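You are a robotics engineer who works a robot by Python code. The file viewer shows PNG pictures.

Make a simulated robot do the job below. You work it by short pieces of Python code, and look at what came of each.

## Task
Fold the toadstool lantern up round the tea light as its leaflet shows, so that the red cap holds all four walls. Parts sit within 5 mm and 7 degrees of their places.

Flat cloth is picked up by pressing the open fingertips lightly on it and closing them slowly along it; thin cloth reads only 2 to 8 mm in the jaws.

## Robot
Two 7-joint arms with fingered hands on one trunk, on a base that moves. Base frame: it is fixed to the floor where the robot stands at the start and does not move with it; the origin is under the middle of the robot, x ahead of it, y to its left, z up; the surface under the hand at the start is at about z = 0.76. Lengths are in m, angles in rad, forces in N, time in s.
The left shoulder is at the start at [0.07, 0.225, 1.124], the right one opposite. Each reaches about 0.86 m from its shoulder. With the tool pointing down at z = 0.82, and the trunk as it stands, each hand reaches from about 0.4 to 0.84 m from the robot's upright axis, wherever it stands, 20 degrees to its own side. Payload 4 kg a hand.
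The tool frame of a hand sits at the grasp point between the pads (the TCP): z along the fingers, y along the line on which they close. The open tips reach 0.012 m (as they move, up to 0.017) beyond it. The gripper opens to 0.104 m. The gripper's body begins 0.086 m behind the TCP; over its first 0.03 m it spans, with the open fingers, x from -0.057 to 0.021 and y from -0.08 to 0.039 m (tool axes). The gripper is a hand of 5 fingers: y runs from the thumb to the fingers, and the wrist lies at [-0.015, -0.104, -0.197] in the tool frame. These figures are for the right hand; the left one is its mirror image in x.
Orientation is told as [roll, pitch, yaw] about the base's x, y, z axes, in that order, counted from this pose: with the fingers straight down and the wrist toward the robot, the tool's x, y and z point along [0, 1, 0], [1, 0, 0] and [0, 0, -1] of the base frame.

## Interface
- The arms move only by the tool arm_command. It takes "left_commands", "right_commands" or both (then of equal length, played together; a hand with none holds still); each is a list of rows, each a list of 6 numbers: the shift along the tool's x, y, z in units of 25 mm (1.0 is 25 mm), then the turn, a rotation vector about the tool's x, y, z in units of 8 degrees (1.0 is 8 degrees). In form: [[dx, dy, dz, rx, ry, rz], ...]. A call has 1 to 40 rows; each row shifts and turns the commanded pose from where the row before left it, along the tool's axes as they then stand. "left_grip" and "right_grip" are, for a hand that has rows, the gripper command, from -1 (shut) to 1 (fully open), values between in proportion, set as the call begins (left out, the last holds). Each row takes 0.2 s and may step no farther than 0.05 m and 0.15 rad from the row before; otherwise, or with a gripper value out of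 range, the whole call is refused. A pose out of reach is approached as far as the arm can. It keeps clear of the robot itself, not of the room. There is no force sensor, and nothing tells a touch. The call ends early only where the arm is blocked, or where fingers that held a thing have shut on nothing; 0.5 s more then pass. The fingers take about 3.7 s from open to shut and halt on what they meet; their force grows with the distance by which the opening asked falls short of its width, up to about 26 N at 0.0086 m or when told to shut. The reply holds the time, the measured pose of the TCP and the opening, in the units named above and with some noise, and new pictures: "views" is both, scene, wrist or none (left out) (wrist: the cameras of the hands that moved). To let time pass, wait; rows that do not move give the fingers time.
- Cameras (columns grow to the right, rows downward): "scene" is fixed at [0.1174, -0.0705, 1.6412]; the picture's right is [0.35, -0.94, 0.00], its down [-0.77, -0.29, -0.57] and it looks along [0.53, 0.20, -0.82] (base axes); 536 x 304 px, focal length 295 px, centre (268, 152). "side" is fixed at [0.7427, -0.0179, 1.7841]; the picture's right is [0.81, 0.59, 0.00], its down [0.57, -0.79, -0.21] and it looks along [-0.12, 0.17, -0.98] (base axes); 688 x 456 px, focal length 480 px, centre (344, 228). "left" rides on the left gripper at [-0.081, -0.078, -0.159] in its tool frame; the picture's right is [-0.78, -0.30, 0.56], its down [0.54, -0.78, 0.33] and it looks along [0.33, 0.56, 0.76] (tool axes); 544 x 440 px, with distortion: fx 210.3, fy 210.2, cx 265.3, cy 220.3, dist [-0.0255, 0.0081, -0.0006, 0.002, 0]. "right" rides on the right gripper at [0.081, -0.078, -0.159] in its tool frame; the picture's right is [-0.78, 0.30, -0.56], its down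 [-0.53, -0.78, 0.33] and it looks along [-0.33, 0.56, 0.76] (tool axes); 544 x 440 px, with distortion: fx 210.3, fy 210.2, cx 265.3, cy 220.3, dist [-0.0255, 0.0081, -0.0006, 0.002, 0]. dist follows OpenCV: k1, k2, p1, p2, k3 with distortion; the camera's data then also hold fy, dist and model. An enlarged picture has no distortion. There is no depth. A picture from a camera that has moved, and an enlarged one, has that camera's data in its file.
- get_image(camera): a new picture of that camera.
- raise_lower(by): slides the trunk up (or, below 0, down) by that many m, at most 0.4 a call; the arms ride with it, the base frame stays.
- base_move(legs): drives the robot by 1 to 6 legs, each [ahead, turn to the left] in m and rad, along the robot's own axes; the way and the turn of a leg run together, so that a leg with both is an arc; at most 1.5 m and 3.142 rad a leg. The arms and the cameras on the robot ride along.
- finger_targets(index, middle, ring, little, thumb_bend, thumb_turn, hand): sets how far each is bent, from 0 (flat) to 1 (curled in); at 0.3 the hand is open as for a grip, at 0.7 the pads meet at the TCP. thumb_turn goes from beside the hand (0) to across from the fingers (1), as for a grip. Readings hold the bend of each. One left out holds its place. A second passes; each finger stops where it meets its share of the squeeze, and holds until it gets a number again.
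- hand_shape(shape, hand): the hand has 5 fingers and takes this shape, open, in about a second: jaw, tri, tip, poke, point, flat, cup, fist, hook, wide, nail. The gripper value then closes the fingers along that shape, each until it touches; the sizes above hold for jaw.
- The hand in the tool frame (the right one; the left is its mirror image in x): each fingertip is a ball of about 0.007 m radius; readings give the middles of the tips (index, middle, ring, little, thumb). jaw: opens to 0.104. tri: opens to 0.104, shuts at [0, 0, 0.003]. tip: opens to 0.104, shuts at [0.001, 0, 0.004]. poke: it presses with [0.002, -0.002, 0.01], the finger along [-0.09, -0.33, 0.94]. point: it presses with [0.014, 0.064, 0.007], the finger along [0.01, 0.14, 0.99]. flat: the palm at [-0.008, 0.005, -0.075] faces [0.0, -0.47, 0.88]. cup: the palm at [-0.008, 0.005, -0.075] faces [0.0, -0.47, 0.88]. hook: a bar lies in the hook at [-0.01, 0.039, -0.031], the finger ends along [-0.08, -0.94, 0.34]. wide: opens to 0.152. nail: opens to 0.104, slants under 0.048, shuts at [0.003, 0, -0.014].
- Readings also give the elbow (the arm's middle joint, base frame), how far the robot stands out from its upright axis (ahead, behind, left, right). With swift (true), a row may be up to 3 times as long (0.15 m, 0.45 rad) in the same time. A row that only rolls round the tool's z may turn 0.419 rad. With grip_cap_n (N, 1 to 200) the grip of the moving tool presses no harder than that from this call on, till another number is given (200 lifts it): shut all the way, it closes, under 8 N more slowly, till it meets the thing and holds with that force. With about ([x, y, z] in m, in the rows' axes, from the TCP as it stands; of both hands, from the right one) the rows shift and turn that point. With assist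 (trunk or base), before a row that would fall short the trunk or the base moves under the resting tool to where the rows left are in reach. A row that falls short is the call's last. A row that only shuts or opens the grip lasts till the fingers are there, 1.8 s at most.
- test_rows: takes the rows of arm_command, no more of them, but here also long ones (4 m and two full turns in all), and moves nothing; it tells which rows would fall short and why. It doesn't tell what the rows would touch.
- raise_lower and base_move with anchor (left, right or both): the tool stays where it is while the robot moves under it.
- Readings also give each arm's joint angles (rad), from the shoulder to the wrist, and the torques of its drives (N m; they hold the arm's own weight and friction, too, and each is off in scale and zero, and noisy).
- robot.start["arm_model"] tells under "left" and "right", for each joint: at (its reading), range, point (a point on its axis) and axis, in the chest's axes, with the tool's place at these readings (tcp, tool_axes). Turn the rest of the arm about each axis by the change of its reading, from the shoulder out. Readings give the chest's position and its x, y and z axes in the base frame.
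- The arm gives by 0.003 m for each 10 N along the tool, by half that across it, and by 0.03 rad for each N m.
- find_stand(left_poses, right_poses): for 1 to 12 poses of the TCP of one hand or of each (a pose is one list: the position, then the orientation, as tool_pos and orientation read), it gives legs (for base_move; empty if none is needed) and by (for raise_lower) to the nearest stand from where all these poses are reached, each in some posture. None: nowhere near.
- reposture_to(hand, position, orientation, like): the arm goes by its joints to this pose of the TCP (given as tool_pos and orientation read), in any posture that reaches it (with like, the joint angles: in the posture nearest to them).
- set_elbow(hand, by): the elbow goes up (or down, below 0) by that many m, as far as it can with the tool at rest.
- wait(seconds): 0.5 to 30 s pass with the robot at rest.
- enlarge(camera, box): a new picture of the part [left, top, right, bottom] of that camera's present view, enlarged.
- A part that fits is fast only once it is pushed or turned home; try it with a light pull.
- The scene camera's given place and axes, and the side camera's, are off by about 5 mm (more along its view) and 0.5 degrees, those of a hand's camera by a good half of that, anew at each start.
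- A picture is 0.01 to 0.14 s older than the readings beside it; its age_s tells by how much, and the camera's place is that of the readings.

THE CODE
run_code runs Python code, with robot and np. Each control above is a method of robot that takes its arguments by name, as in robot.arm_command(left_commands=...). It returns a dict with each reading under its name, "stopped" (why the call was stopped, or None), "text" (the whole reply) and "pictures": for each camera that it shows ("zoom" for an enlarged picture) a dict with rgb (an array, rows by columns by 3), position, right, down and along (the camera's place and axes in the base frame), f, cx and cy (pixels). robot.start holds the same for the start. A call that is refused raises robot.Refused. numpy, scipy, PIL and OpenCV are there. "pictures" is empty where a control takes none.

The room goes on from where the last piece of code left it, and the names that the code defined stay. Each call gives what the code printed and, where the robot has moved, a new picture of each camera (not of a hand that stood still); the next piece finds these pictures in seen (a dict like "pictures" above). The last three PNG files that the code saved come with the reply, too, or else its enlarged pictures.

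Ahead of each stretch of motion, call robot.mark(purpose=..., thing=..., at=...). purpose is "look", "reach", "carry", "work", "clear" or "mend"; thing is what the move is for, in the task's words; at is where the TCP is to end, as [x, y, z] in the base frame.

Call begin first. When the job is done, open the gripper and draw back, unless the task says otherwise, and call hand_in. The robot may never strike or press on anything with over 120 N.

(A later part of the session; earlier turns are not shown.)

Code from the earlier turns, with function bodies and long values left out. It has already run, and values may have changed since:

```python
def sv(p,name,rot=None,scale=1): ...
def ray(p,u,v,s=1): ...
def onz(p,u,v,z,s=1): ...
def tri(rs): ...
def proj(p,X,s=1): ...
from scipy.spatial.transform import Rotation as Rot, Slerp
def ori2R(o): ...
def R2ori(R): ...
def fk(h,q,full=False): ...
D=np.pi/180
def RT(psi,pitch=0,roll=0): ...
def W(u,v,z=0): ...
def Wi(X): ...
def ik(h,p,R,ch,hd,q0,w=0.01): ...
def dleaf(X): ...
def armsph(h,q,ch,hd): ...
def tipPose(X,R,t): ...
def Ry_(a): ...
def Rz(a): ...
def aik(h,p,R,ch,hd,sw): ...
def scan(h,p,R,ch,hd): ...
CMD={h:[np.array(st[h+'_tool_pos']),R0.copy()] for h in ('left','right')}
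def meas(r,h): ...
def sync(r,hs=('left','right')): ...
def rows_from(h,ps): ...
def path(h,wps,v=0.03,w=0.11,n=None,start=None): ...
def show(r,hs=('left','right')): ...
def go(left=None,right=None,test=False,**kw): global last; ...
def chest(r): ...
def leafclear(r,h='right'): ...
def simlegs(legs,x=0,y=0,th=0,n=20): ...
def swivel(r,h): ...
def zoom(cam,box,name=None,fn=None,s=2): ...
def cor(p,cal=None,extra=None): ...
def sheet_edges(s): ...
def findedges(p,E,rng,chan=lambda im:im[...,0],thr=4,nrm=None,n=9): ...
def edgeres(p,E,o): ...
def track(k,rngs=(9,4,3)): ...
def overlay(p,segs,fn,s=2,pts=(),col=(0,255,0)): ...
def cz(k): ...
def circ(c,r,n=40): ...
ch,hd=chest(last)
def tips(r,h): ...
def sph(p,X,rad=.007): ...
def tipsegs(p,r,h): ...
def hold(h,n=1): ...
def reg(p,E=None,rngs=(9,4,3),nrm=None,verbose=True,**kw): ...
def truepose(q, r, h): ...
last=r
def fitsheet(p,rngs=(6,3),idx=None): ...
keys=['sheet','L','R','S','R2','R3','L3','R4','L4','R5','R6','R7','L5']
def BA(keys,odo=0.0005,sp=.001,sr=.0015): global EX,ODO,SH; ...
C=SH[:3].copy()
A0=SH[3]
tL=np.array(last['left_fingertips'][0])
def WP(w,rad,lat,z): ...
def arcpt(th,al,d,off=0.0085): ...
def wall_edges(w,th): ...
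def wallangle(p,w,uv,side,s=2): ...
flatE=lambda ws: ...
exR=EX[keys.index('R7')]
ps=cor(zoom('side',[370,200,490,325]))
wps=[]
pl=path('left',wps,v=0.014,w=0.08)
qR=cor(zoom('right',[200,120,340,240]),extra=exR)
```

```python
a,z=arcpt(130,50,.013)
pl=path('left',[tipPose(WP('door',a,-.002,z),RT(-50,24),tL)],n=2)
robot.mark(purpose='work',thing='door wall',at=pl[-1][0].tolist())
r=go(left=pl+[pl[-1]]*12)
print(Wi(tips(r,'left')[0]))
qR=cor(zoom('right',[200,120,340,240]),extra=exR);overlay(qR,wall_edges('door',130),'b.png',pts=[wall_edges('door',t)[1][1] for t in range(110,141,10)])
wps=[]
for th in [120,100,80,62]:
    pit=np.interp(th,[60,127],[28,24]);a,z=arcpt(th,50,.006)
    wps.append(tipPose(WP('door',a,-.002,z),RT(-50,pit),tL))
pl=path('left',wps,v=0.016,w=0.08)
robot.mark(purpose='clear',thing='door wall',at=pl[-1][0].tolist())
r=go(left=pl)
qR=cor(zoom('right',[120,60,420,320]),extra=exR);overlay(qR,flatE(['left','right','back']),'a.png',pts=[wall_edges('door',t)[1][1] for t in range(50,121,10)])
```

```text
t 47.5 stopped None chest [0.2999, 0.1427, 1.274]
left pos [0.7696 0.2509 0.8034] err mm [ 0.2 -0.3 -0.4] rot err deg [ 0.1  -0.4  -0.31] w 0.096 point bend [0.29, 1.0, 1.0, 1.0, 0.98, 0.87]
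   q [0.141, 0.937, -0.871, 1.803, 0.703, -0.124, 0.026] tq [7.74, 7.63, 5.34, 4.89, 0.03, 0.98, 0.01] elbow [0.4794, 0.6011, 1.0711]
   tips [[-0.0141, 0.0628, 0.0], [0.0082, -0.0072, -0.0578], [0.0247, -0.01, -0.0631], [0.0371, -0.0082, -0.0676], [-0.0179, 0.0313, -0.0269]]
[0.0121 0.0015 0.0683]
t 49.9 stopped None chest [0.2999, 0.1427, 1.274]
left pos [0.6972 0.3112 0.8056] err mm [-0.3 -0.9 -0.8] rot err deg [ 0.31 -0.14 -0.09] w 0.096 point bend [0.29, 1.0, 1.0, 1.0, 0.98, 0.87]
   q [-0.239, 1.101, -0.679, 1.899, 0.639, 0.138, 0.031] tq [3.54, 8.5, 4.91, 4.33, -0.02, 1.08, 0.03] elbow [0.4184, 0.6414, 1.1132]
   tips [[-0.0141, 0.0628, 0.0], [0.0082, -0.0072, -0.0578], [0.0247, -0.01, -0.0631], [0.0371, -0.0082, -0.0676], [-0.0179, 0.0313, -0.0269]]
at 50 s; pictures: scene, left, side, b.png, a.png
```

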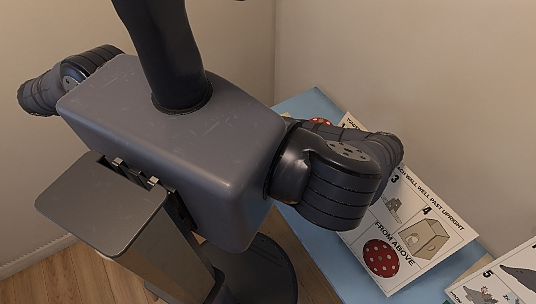

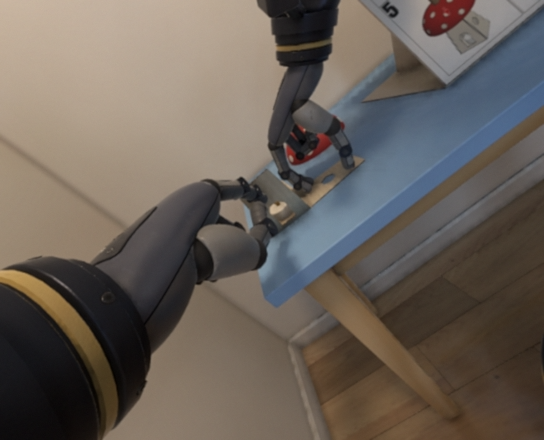

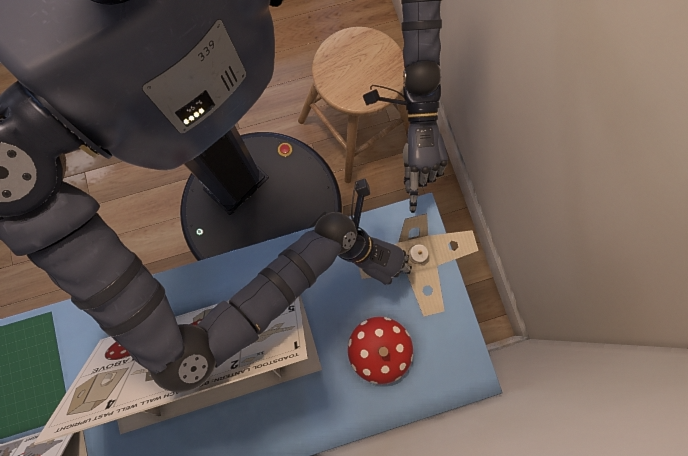

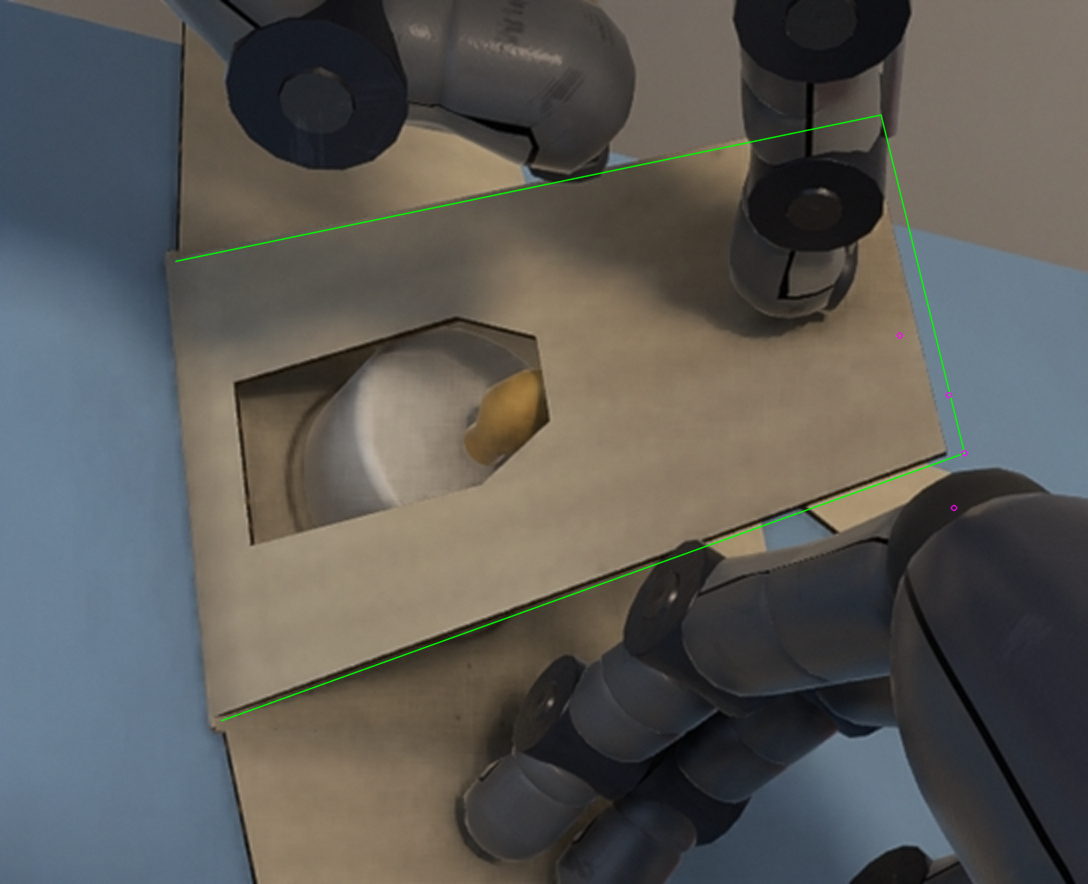

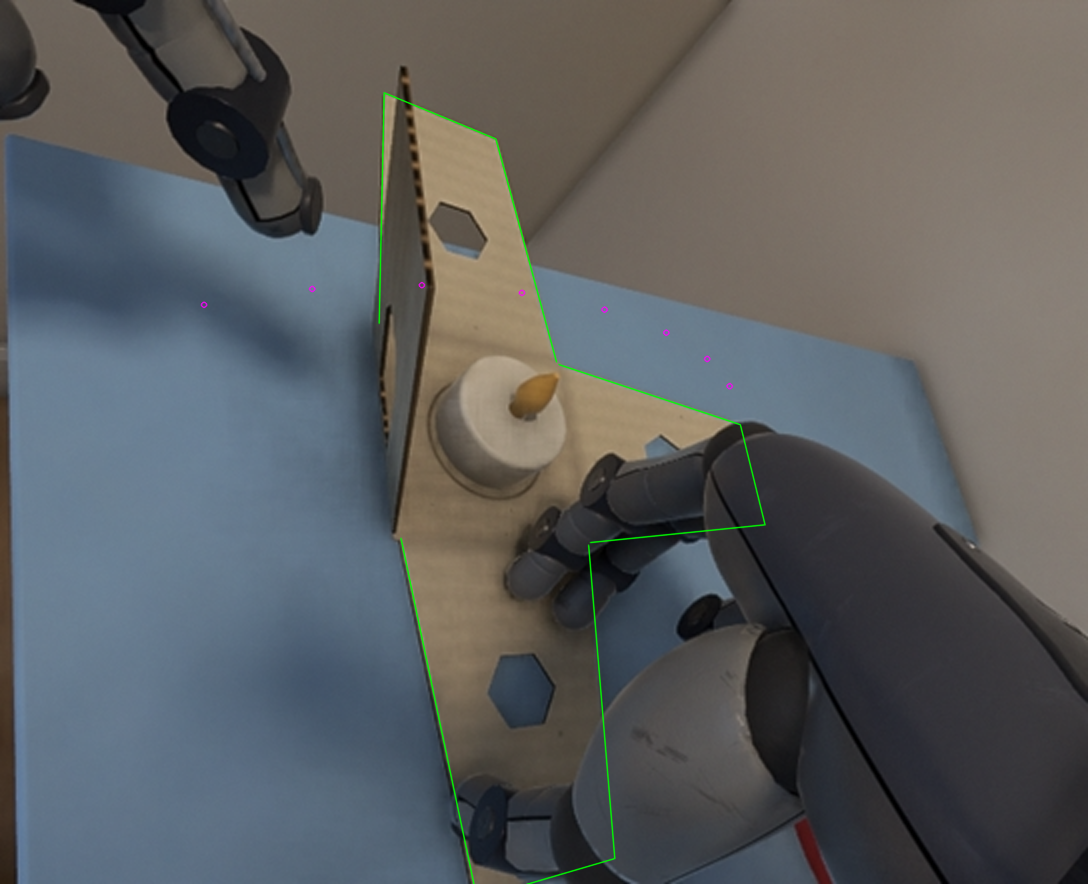

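```python
print(wallangle(qR,'door',(433,287),1))
ps=cor(zoom('side',[385,215,455,295]));sv(ps,'a.png',0,1.5)
overlay(ps,circ(W(0,0,.0155),.019)+[(W(0.0,-.024,z),W(0.05,-.024,z)) for z in (.043,.07)]+flatE(['left','right','back']),'a.png',1.5)
```

```text
(np.float64(71.0), np.float64(1.6))
at 50 s; pictures: a.png
```

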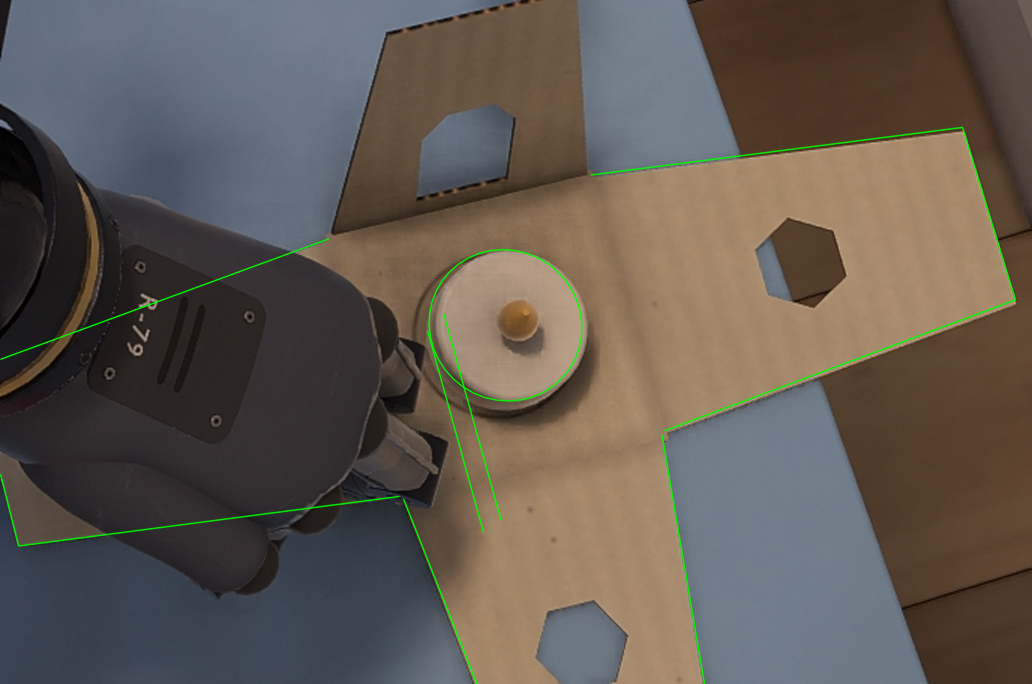

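```python
print(last['right_joint torques'])
p0,R_=CMD['right'];dv=Rz(A0)@np.array([0,-.007,0])
pr=[(p0+[0,0,.003],R_),(p0+dv*.2+[0,0,.005],R_),(p0+dv*.8+[0,0,.005],R_),(p0+dv+[0,0,.003],R_),(p0+dv+[0,0,.001],R_),(p0+dv,R_)]
wps=[]
for th in [70,85,100,115,126]:
    pit=np.interp(th,[60,127],[28,22]);a,z=arcpt(th,50,.013)
    wps.append(tipPose(WP('door',a,-.002,z),RT(-50,pit),tL))
pl=hold('left',4)+path('left',wps,v=0.015,w=0.08)
for th in [130,134,137.5,140]:
    a,z=arcpt(th,50,.013);pl.append(tipPose(WP('door',a,-.002,z),RT(-50,22),tL))
robot.mark(purpose='work',thing='door wall',at=pl[-1][0].tolist())
r=go(left=pl,right=pr);print(Wi(tips(r,'left')[0]))
qR=cor(zoom('right',[200,120,340,240]),extra=exR);overlay(qR,wall_edges('door',140),'a.png',pts=[wall_edges('door',t)[1][1] for t in range(110,151,10)])
zoom('left',[250,180,340,270],fn='b.png')
```

```text
[9.14, -2.01, 3.92, 4.94, 0.2, -0.16, -0.3]
t 53.8 stopped None chest [0.2999, 0.1427, 1.2736]
left pos [0.7772 0.2447 0.7985] err mm [-0.2  0.1  1.8] rot err deg [-0.21 -0.38 -0.24] w 0.0 point bend [0.29, 1.0, 1.0, 1.0, 0.98, 0.87]
   q [0.169, 0.897, -0.871, 1.778, 0.745, -0.182, -0.023] tq [7.11, 6.76, 5.21, 4.81, -0.05, 0.75, -0.02] elbow [0.4827, 0.5947, 1.0622]
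   tips [[-0.014, 0.0621, 0.0001], [0.0082, -0.0072, -0.0578], [0.0247, -0.01, -0.0631], [0.0371, -0.0082, -0.0676], [-0.0179, 0.0313, -0.0269]]
right pos [0.7235 0.1423 0.7752] err mm [1.1 2.  2.9] rot err deg [-0.01 -0.36  0.01] w 0.0499 tri bend [0.5, 0.51, 0.95, 0.96, 0.51, 1.0]
   q [0.908, 0.262, -1.778, 1.658, 0.262, -1.101, 1.356] tq [9.06, -2.01, 3.95, 5.38, 0.25, -0.13, -0.34] elbow [0.5796, -0.1908, 1.0685]
   tips [[0.0095, 0.0323, 0.0044], [-0.0087, 0.0323, 0.0043], [-0.0248, -0.0071, -0.0558], [-0.0362, -0.0073, -0.0616], [0.0004, -0.0334, 0.003]]
[0.0222 0.0019 0.0613]
at 54 s; pictures: scene, right, left, side, a.png, b.png
```

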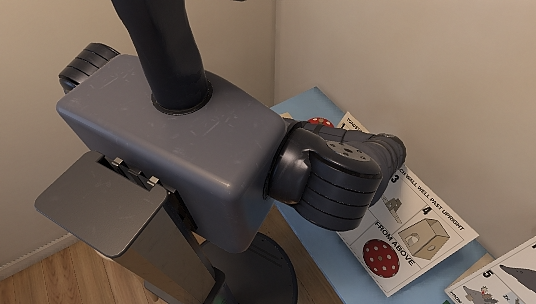

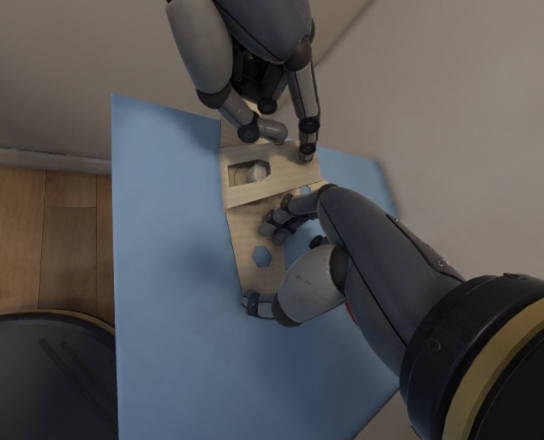

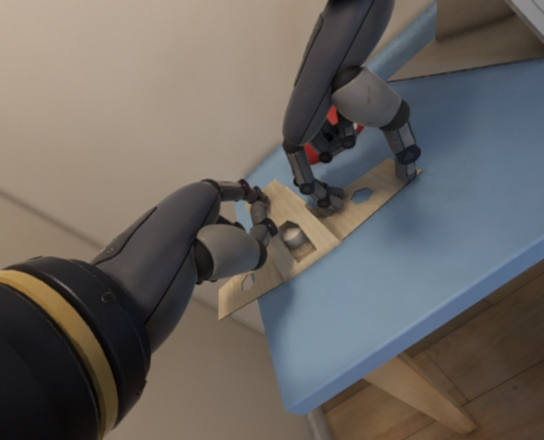

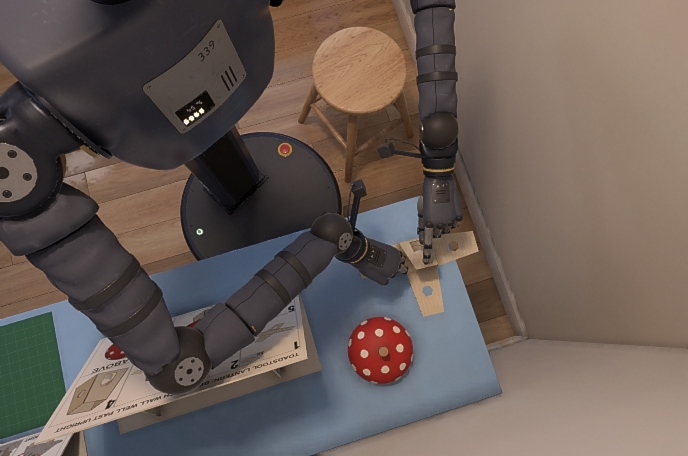

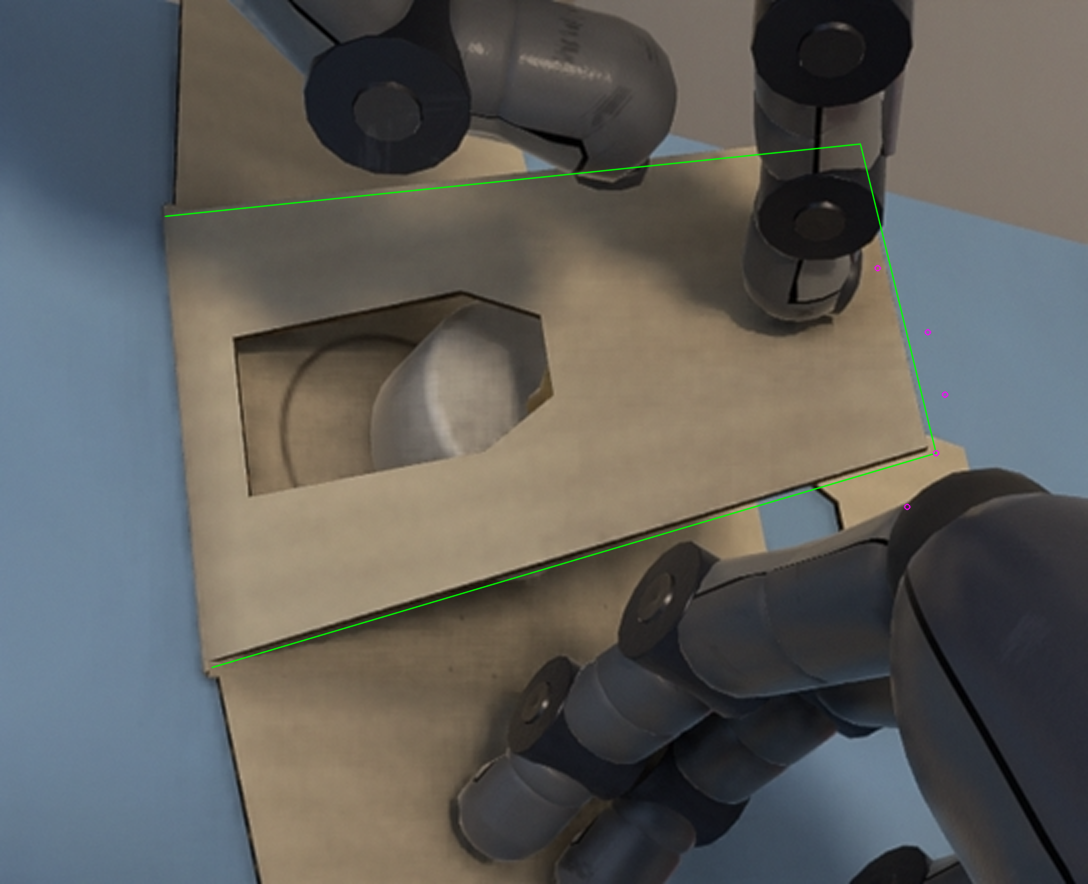

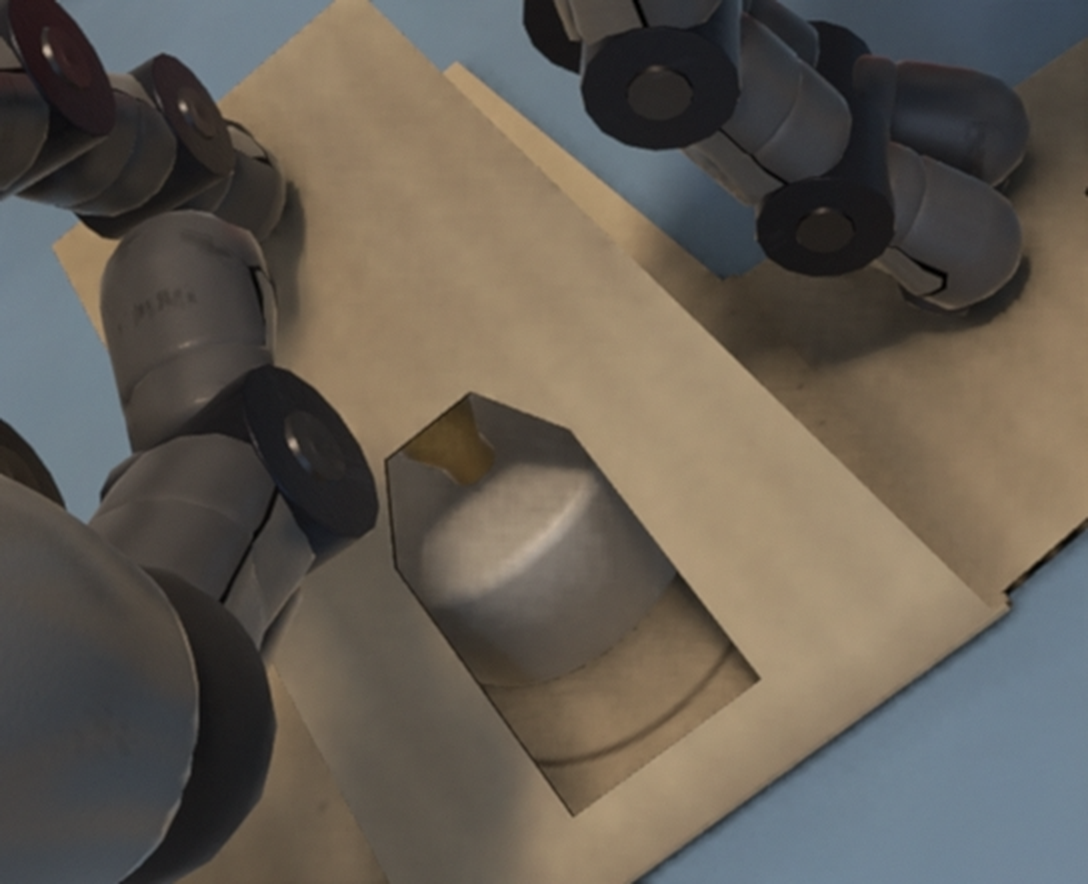

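```python
Rl=RT(-85,5)
wps=[tipPose(W(0.003,0.003,0.082),RT(-52,22),tL),tipPose(W(-.028,.007,.091),RT(-56,20),tL),tipPose(W(-.055,.014,.089),RT(-62,17),tL),tipPose(W(-.060,.046,.086),RT(-72,12),tL),tipPose(W(-.02,.058,.05),RT(-82,7),tL),tipPose(W(0.002,.053,.018),Rl,tL)]
pl=path('left',wps,v=0.018,w=0.08)+[tipPose(W(0.002,.053,z),Rl,tL) for z in (.012,.008,.006,.0048)]
go(left=pl,test=True)
robot.mark(purpose='reach',thing='lantern sheet',at=pl[-1][0].tolist())
r=go(left=pl);print(Wi(tips(r,'left')))
qR=cor(zoom('right',[120,60,420,320]),extra=exR);overlay(qR,flatE(['left','right','back']),'a.png',pts=[wall_edges('door',t)[1][1] for t in range(50,121,10)])
for psi,roll in ((49.5,0),(49.5,-15),(35,0),(20,0),(0,0)): print(psi,roll,scan('right',W(.122,0,-.007),RT(psi,0,roll),ch,hd))
```

```text
22 rows: every row is in reach
left fingertips at the last pose, as now bent (base frame): [[0.822, 0.244, 0.765], [0.838, 0.319, 0.817], [0.854, 0.324, 0.822], [0.866, 0.324, 0.826], [0.815, 0.276, 0.789]]
t 58.8 stopped None chest [0.3001, 0.1425, 1.2743]
left pos [0.8297 0.308  0.7593] err mm [ 0.2  1.  -0.7] rot err deg [-0.04 -0.06  0.04] w 0.0964 point bend [0.28, 1.0, 1.0, 1.0, 0.98, 0.87]
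   q [1.274, 0.74, -2.244, 1.218, -0.134, 0.531, 1.148] tq [14.2, 2.22, 4.41, -0.6, 0.29, 0.18, -0.07] elbow [0.6681, 0.529, 1.1899]
   tips [[-0.014, 0.0649, -0.001], [0.0082, -0.0072, -0.0578], [0.0247, -0.01, -0.0631], [0.0371, -0.0082, -0.0676], [-0.0179, 0.0313, -0.0269]]
[[ 0.003   0.0525  0.0053]
 [-0.0362  0.1222  0.0555]
 [-0.027   0.1362  0.0606]
 [-0.0173  0.1441  0.0652]
 [-0.0252  0.0748  0.0281]]
49.5 0    36   27   18   10    2   -4   -9  -13  -16  -19  -21  -21  L=0.59
49.5 -15   lim   53   42   32   23   15    8    3    0   -2   -3   -3  L=0.57
35 0   lim   40   30   20   12    4   -1   -6   -9  -11  -12  -12  L=0.58
20 0   lim   57   47   37   28   20   13    8    4    1    0   -1  L=0.57
0 0   lim   82   72   62   53   44   35   28   22   19   18   19  L=0.58
at 59 s; pictures: scene, left, side, a.png
```

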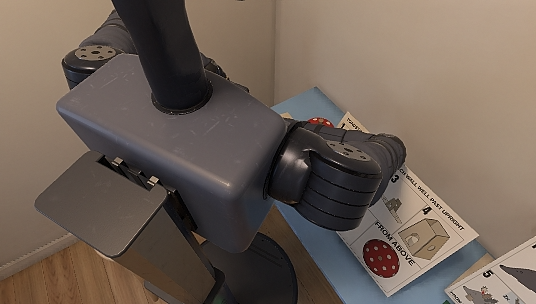

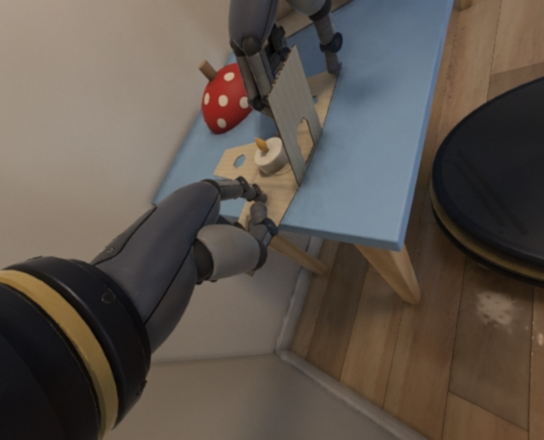

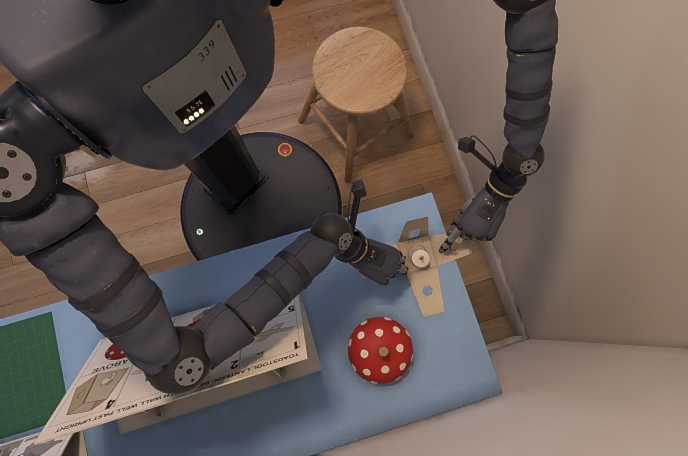

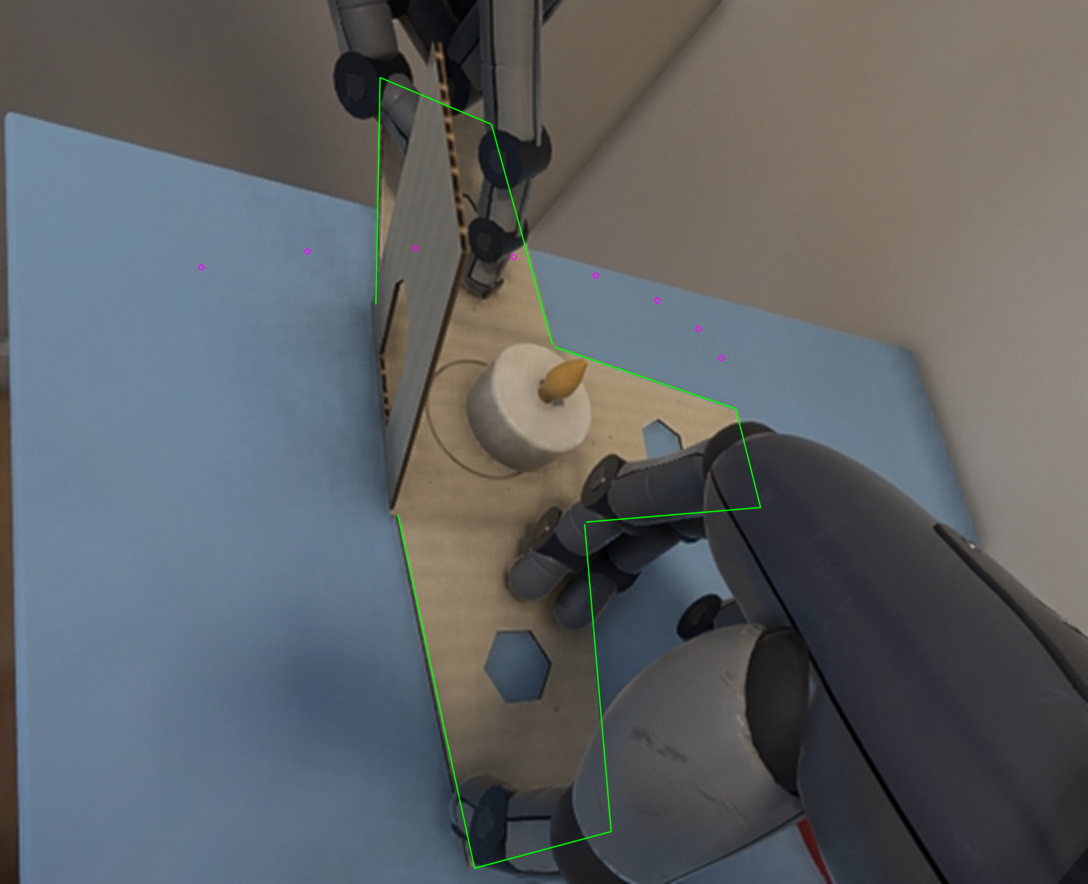

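```python
print(wallangle(qR,'door',(468,252),1))
def scan2(h,p,R,ch,hd):
    s=''
    for sw in range(-20,120,10):
        r=aik(h,p,R,ch,hd,sw*D)
        if r is None: return 'far'
        q,m,Sx,E,Wr=r
        c=min(dleaf(np.linspace(Sx,E,12)).min()-.05,(dleaf(np.linspace(E,Wr,20))-np.linspace(.046,.036,20)).min())
        s+=('  lim' if m<0 else ' %4d'%(1000*c))
    return s+'  L=%.3f'%np.linalg.norm(Wr-Sx)
for dz in (0,.04,.06):
  for psi in (49.5,42): print(dz,psi,scan2('right',W(.122,0,-.007),RT(psi),ch+[0,0,dz],hd))
print('point',scan2('right',*tipPose(W(.11,0,.012),RT(30,20),(.014,.063,0)),ch,hd))
print('point',scan2('right',*tipPose(W(-.02,0,.06),RT(40,10),(.014,.063,0)),ch,hd))
print('rightwall',scan2('right',W(0,-.122,-.007),RT(-40),ch,hd))
for sw in (0,20,40,60,87): print(sw,aik('right',*CMD['right'],ch,hd,sw*D)[3])
ps=cor(zoom('side',[370,200,490,325]));overlay(ps,flatE(['left','right','back'])+wall_edges('door',75),'b.png',1.5)
zoom('scene',[290,90,430,190],fn='a.png')
print(Wi(onz(qR,541,385,C[2]+.0155,2)))
```

```text
(np.float64(75.25), np.float64(0.9))
0 49.5    51   42   32   23   14    7    0   -4   -8  -10  -11  -10   -7   -1  L=0.594
0 42   lim   47   38   28   19   11    4    0   -4   -6   -7   -6   -3    1  L=0.586
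0.04 49.5    53   46   40   33   27   21   17   13   11    9    9    9   12   16  L=0.616
0.04 42    59   52   45   38   32   25   20   16   13   11   11   12   14   18  L=0.609
0.06 49.5    54   49   44   40   35   31   28   25   23   22   22   23   25   28  L=0.628
0.06 42    60   55   49   44   39   34   30   27   24   23   23   24   26   29  L=0.621
point     2    0   -2   -5   -8  -10  -13  -15  -16  -17  -19  -20  -20  -19  L=0.518
point   105  105  105  102   98   93   80   57   39   25   17   24   41   54  L=0.442
rightwall   lim  174  166  156  145  124  100   79   62   51   45   44   52   70  L=0.496
0 [ 0.353  -0.0258  0.9493]
20 [ 0.3926 -0.0921  0.9473]
40 [ 0.4448 -0.146   0.9655]
60 [ 0.5033 -0.1812  1.0017]
87 [ 0.5797 -0.1916  1.0712]
[0.0129 0.0062 0.0155]
at 59 s; pictures: b.png, a.png
```

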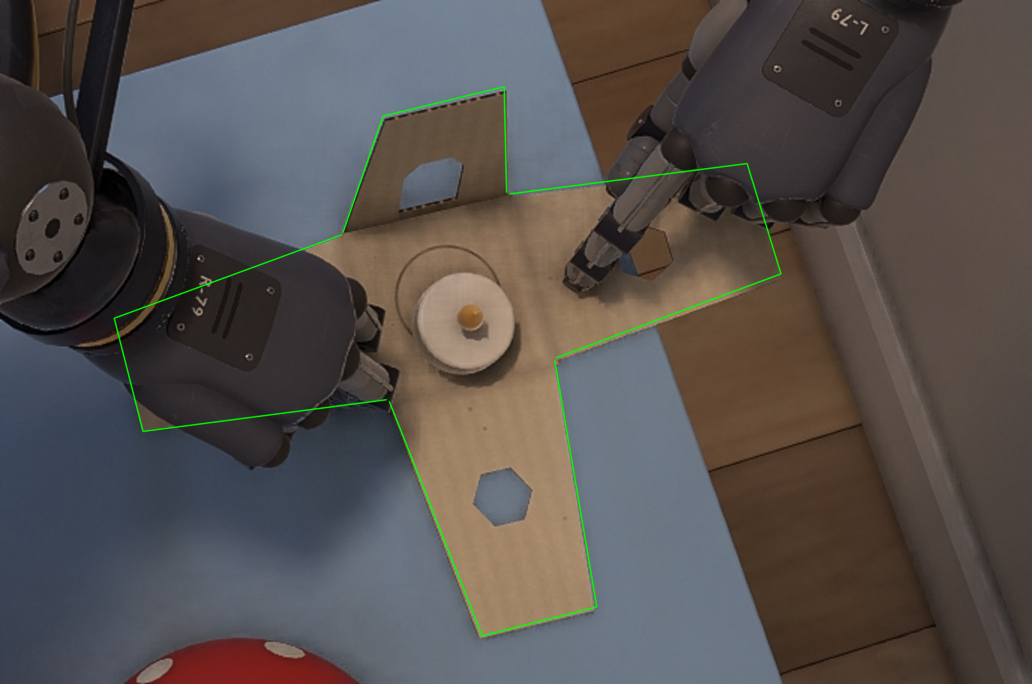

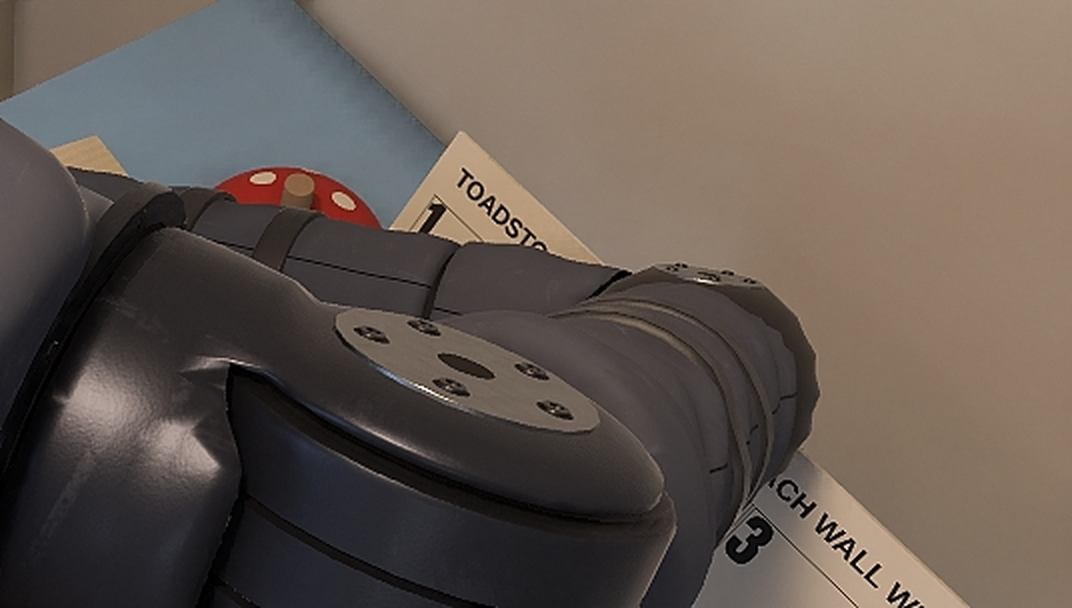

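```python
print('tea',Wi(onz(ps,466,320,C[2]+.0155,1.5)))
robot.mark(purpose='reach',thing='back wall',at=W(.12,0,-.007).tolist())
r=robot.raise_lower(by=0.055,anchor='left');last=r;sync(r,['right']);show(r);print(Wi(tips(r,'left')[0]))
r=robot.hand_shape(shape='nail',hand='right');last=r;show(r,['right'])
Rb=RT(47)
pr=path('right',[(W(.07,-.04,.06),RT(36)),(W(.122,0,.02),Rb)],v=0.022,w=0.08)
for pp in pr[::2]+[(W(.122,0,-.007),Rb)]: print(scan2('right',*pp,*chest(r)))
go(right=pr+[(W(.122,0,-.008),Rb)],test=True)
```

```text
tea [0.0123 0.0011 0.0155]
t 60.4 stopped None chest [0.2999, 0.1424, 1.3293]
left pos [0.8304 0.3065 0.7597] err mm [ 0.9 -0.5 -0.3] rot err deg [-0.27 -0.02  0.09] w 0.0964 point bend [0.29, 1.0, 1.0, 1.0, 0.98, 0.87]
   q [1.093, 0.646, -2.145, 0.986, -0.098, 0.6, 1.054] tq [14.3, 3.88, 3.59, -1.11, 0.03, -0.09, -0.03] elbow [0.6607, 0.5076, 1.1927]
   tips [[-0.0141, 0.0633, -0.0003], [0.0082, -0.0072, -0.0578], [0.0247, -0.01, -0.0631], [0.0371, -0.0082, -0.0676], [-0.0179, 0.0313, -0.0269]]
right pos [0.7234 0.141  0.8256] err mm [0. 0. 0.] rot err deg [0. 0. 0.] w 0.0499 tri bend [0.51, 0.51, 0.95, 0.96, 0.51, 1.0]
   q [0.909, 0.26, -1.789, 1.651, 0.267, -1.094, 1.36] tq [11.48, -1.98, 6.12, 6.49, -0.3, -0.08, -0.29] elbow [0.5814, -0.1888, 1.1276]
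   tips [[0.0095, 0.0323, 0.0044], [-0.0084, 0.0328, 0.0047], [-0.0248, -0.0071, -0.0558], [-0.0362, -0.0073, -0.0616], [0.0004, -0.0334, 0.003]]
[0.0034 0.0529 0.0051]
t 61.3 stopped None chest [0.2998, 0.1425, 1.3293]
right pos [0.7234 0.1409 0.8259] err mm [ 0.  -0.1  0.3] rot err deg [0. 0. 0.] w 0.0986 nail bend [0.3, 0.92, 0.95, 0.96, 0.33, 0.97]
   q [0.911, 0.26, -1.789, 1.651, 0.269, -1.094, 1.36] tq [10.9, -2.44, 5.72, 6.15, -0.34, 0.0, -0.28] elbow [0.5814, -0.1888, 1.1276]
   tips [[0.0013, 0.0584, 0.0013], [-0.0088, -0.0042, -0.0451], [-0.0248, -0.0071, -0.0558], [-0.0362, -0.0073, -0.0616], [0.0003, -0.0597, 0.0023]]
  144  144  142  138  132  125  110   89   71   59   59   74   84   94  L=0.469
  lim  121  117  112  106   99   92   84   68   57   60   67   72   77  L=0.487
  lim   97   91   85   78   71   65   59   55   51   49   49   51   57  L=0.513
  lim   79   72   64   56   49   43   37   33   30   29   30   35   42  L=0.545
   70   63   55   47   40   33   27   22   19   17   16   18   23   30  L=0.586
   63   57   49   42   36   30   25   21   18   16   16   17   22   28  L=0.608
   55   50   45   40   35   30   27   23   21   20   20   21   23   26  L=0.624
12 rows: every row is in reach
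right fingertips at the last pose, as now bent (base frame): [[0.916, 0.169, 0.752], [0.881, 0.117, 0.799], [0.891, 0.103, 0.81], [0.898, 0.095, 0.816], [0.837, 0.083, 0.752]]
at 61 s; pictures: scene, right, left, side
```

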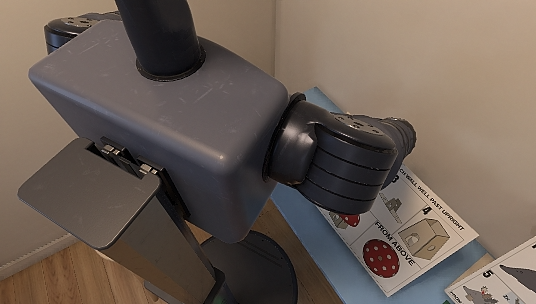

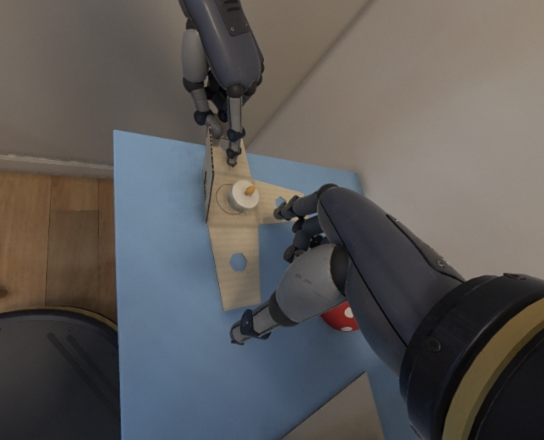

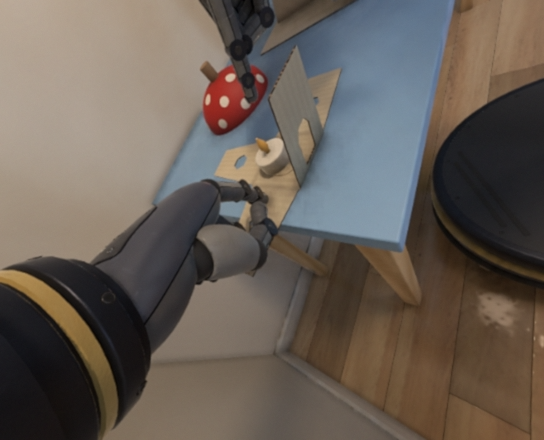

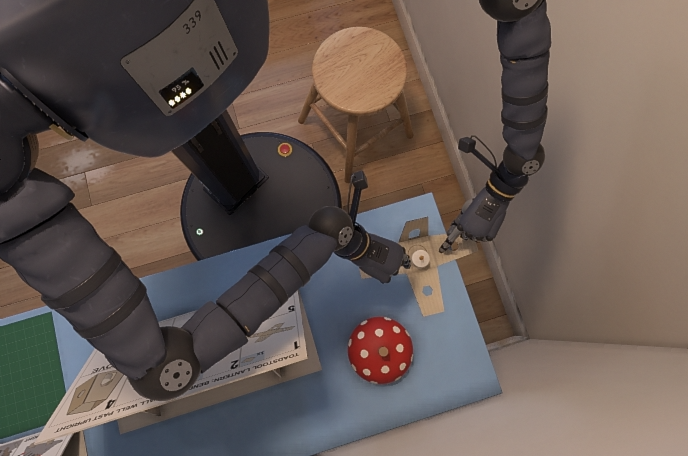

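```python
ch,hd=chest(last)
pr=path('right',[(W(.07,-.035,.055),RT(36)),(W(.122,0,.008),Rb)],v=0.022,w=0.08)
r=go(right=pr,right_grip=-0.08);print(swivel(r,'right'))
qR=reg(zoom('right',[90,170,350,380]),flatE(['right','back'])+wall_edges('left',0)[:1]);pt_,Rt_=truepose(qR,r,'right');tp=pt_+np.array(r['right_fingertips'])@Rt_.T;print(Wi(tp))
overlay(qR,flatE(['left','right','back'])+sph(qR,tp[0])+sph(qR,tp[4]),'a.png')
zoom('left',[190,105,270,185],fn='b.png')
```

```text
t 64.0 stopped None chest [0.3, 0.1427, 1.3294]
right pos [0.8767 0.1252 0.7712] err mm [-1.1 -0.1  2.5] rot err deg [-0.13  0.36 -0.19] w 0.0484 nail bend [0.6, 0.93, 0.95, 0.96, 0.38, 1.0]
   q [1.031, 0.003, -1.936, 0.723, 1.628, -0.305, -0.255] tq [15.27, -2.93, 3.98, 2.9, 0.2, 0.61, -0.26] elbow [0.6186, -0.1107, 1.1535]
   tips [[0.0013, 0.0311, -0.0135], [-0.0095, -0.0041, -0.047], [-0.0247, -0.0069, -0.055], [-0.0367, -0.0083, -0.061], [0.0013, -0.0319, -0.0136]]
105
reg right 32 32 0.09 [-0.0013 -0.0002  0.0006  0.0038 -0.0015 -0.0065]
[[ 0.1199  0.0312  0.0228]
 [ 0.1293 -0.0042  0.0565]
 [ 0.1444 -0.0076  0.0644]
 [ 0.1564 -0.0094  0.0704]
 [ 0.1174 -0.0317  0.0232]]
at 64 s; pictures: scene, right, side, a.png, b.png
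```

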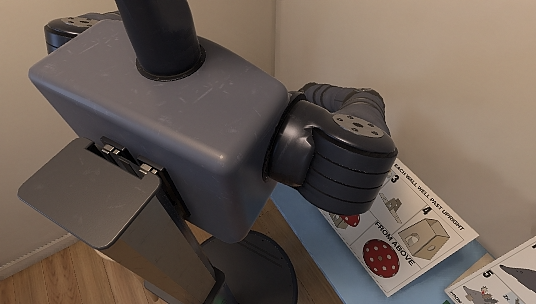

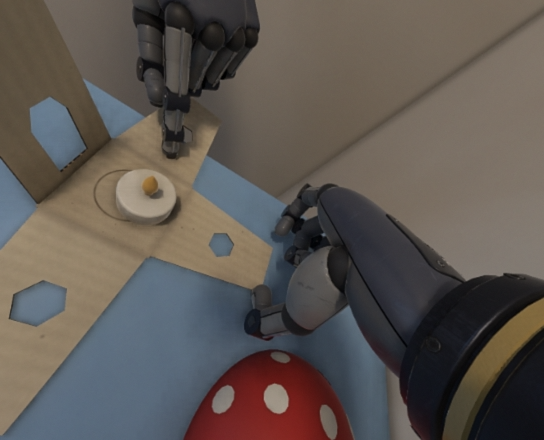

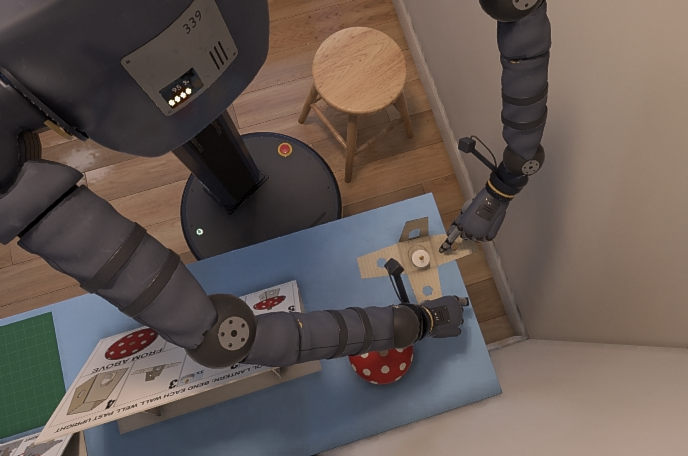

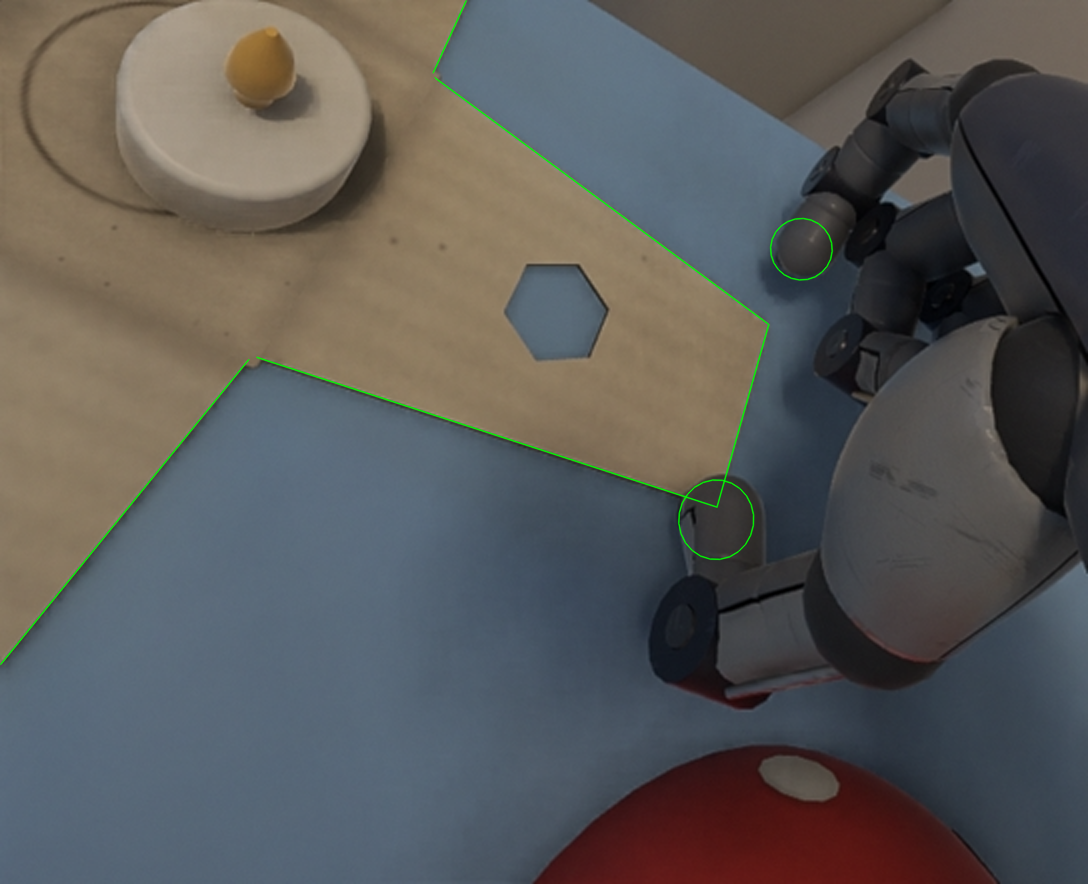

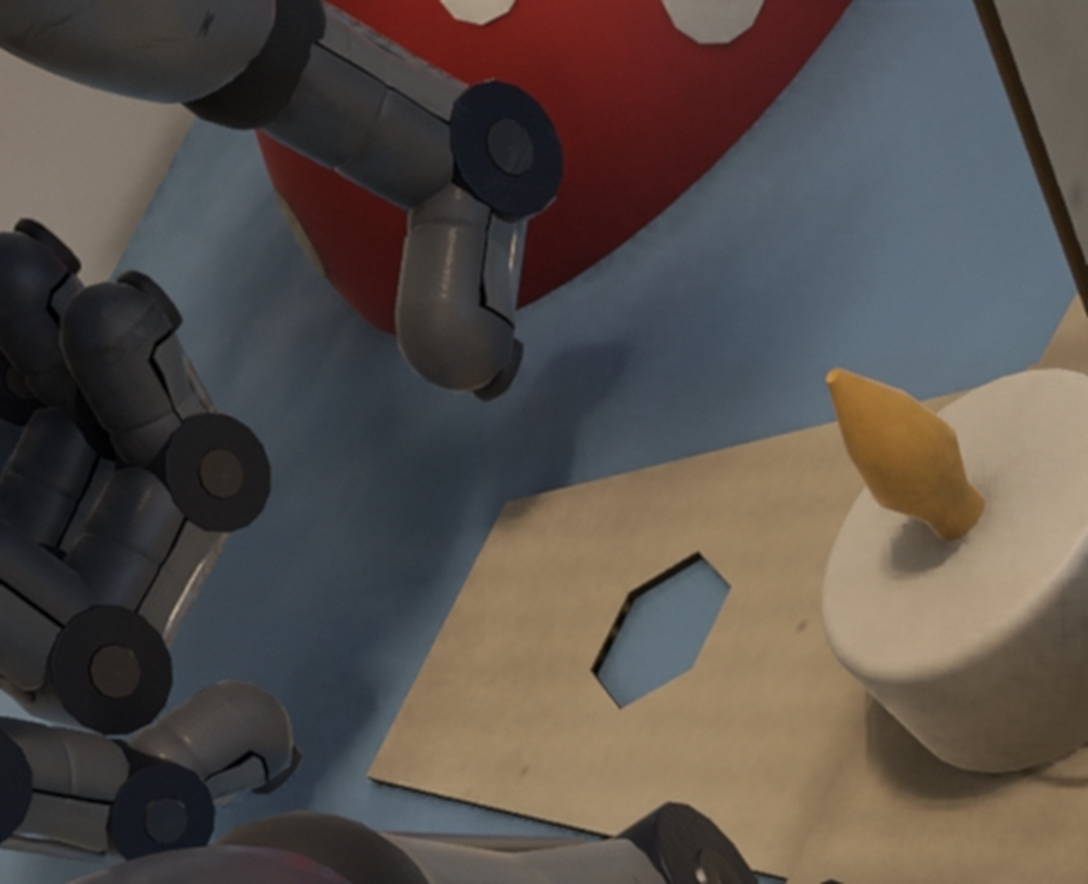

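```python
CMD['right']=[pt_,Rot.from_matrix(Rt_).as_matrix()]
tN=np.array([0.0013,0,-0.006])
Rb=RT(47.5,-1)
pr=[tipPose(W(.1195,-.0003,z),Rb,tN) for z in (.012,.007,.003,.0005,-.0012,-.0026)]
r=go(right=pr)
qR=reg(zoom('right',[90,170,350,380]),flatE(['right','back'])+wall_edges('left',0)[:1]);pt_,Rt_=truepose(qR,r,'right');tp=pt_+np.array(r['right_fingertips'])@Rt_.T;print(Wi(tp)[[0,4]])
zoom('right',[215,205,325,325],fn='a.png')
zoom('left',[200,115,260,185],fn='b.png')
```

```text
t 65.6 stopped None chest [0.2999, 0.1431, 1.3305]
right pos [0.8771 0.1246 0.7542] err mm [ 0.5 -1.1  2.1] rot err deg [ 0.11 -0.26 -0.11] w 0.0484 nail bend [0.6, 0.93, 0.95, 0.96, 0.38, 1.0]
   q [0.923, -0.042, -1.717, 0.572, 1.597, -0.379, -0.478] tq [13.15, -3.44, 3.12, 3.33, 0.16, 0.23, -0.34] elbow [0.5997, -0.095, 1.131]
   tips [[0.0013, 0.0311, -0.0135], [-0.0095, -0.0041, -0.047], [-0.0247, -0.0069, -0.055], [-0.0367, -0.0083, -0.061], [0.0013, -0.0319, -0.0136]]
reg right 31 30 0.1 [-0.0004 -0.0003  0.0009  0.006  -0.001  -0.0046]
[[ 0.1208  0.0319  0.006 ]
 [ 0.1189 -0.0311  0.0068]]
at 66 s; pictures: scene, right, left, side, a.png, b.png
```

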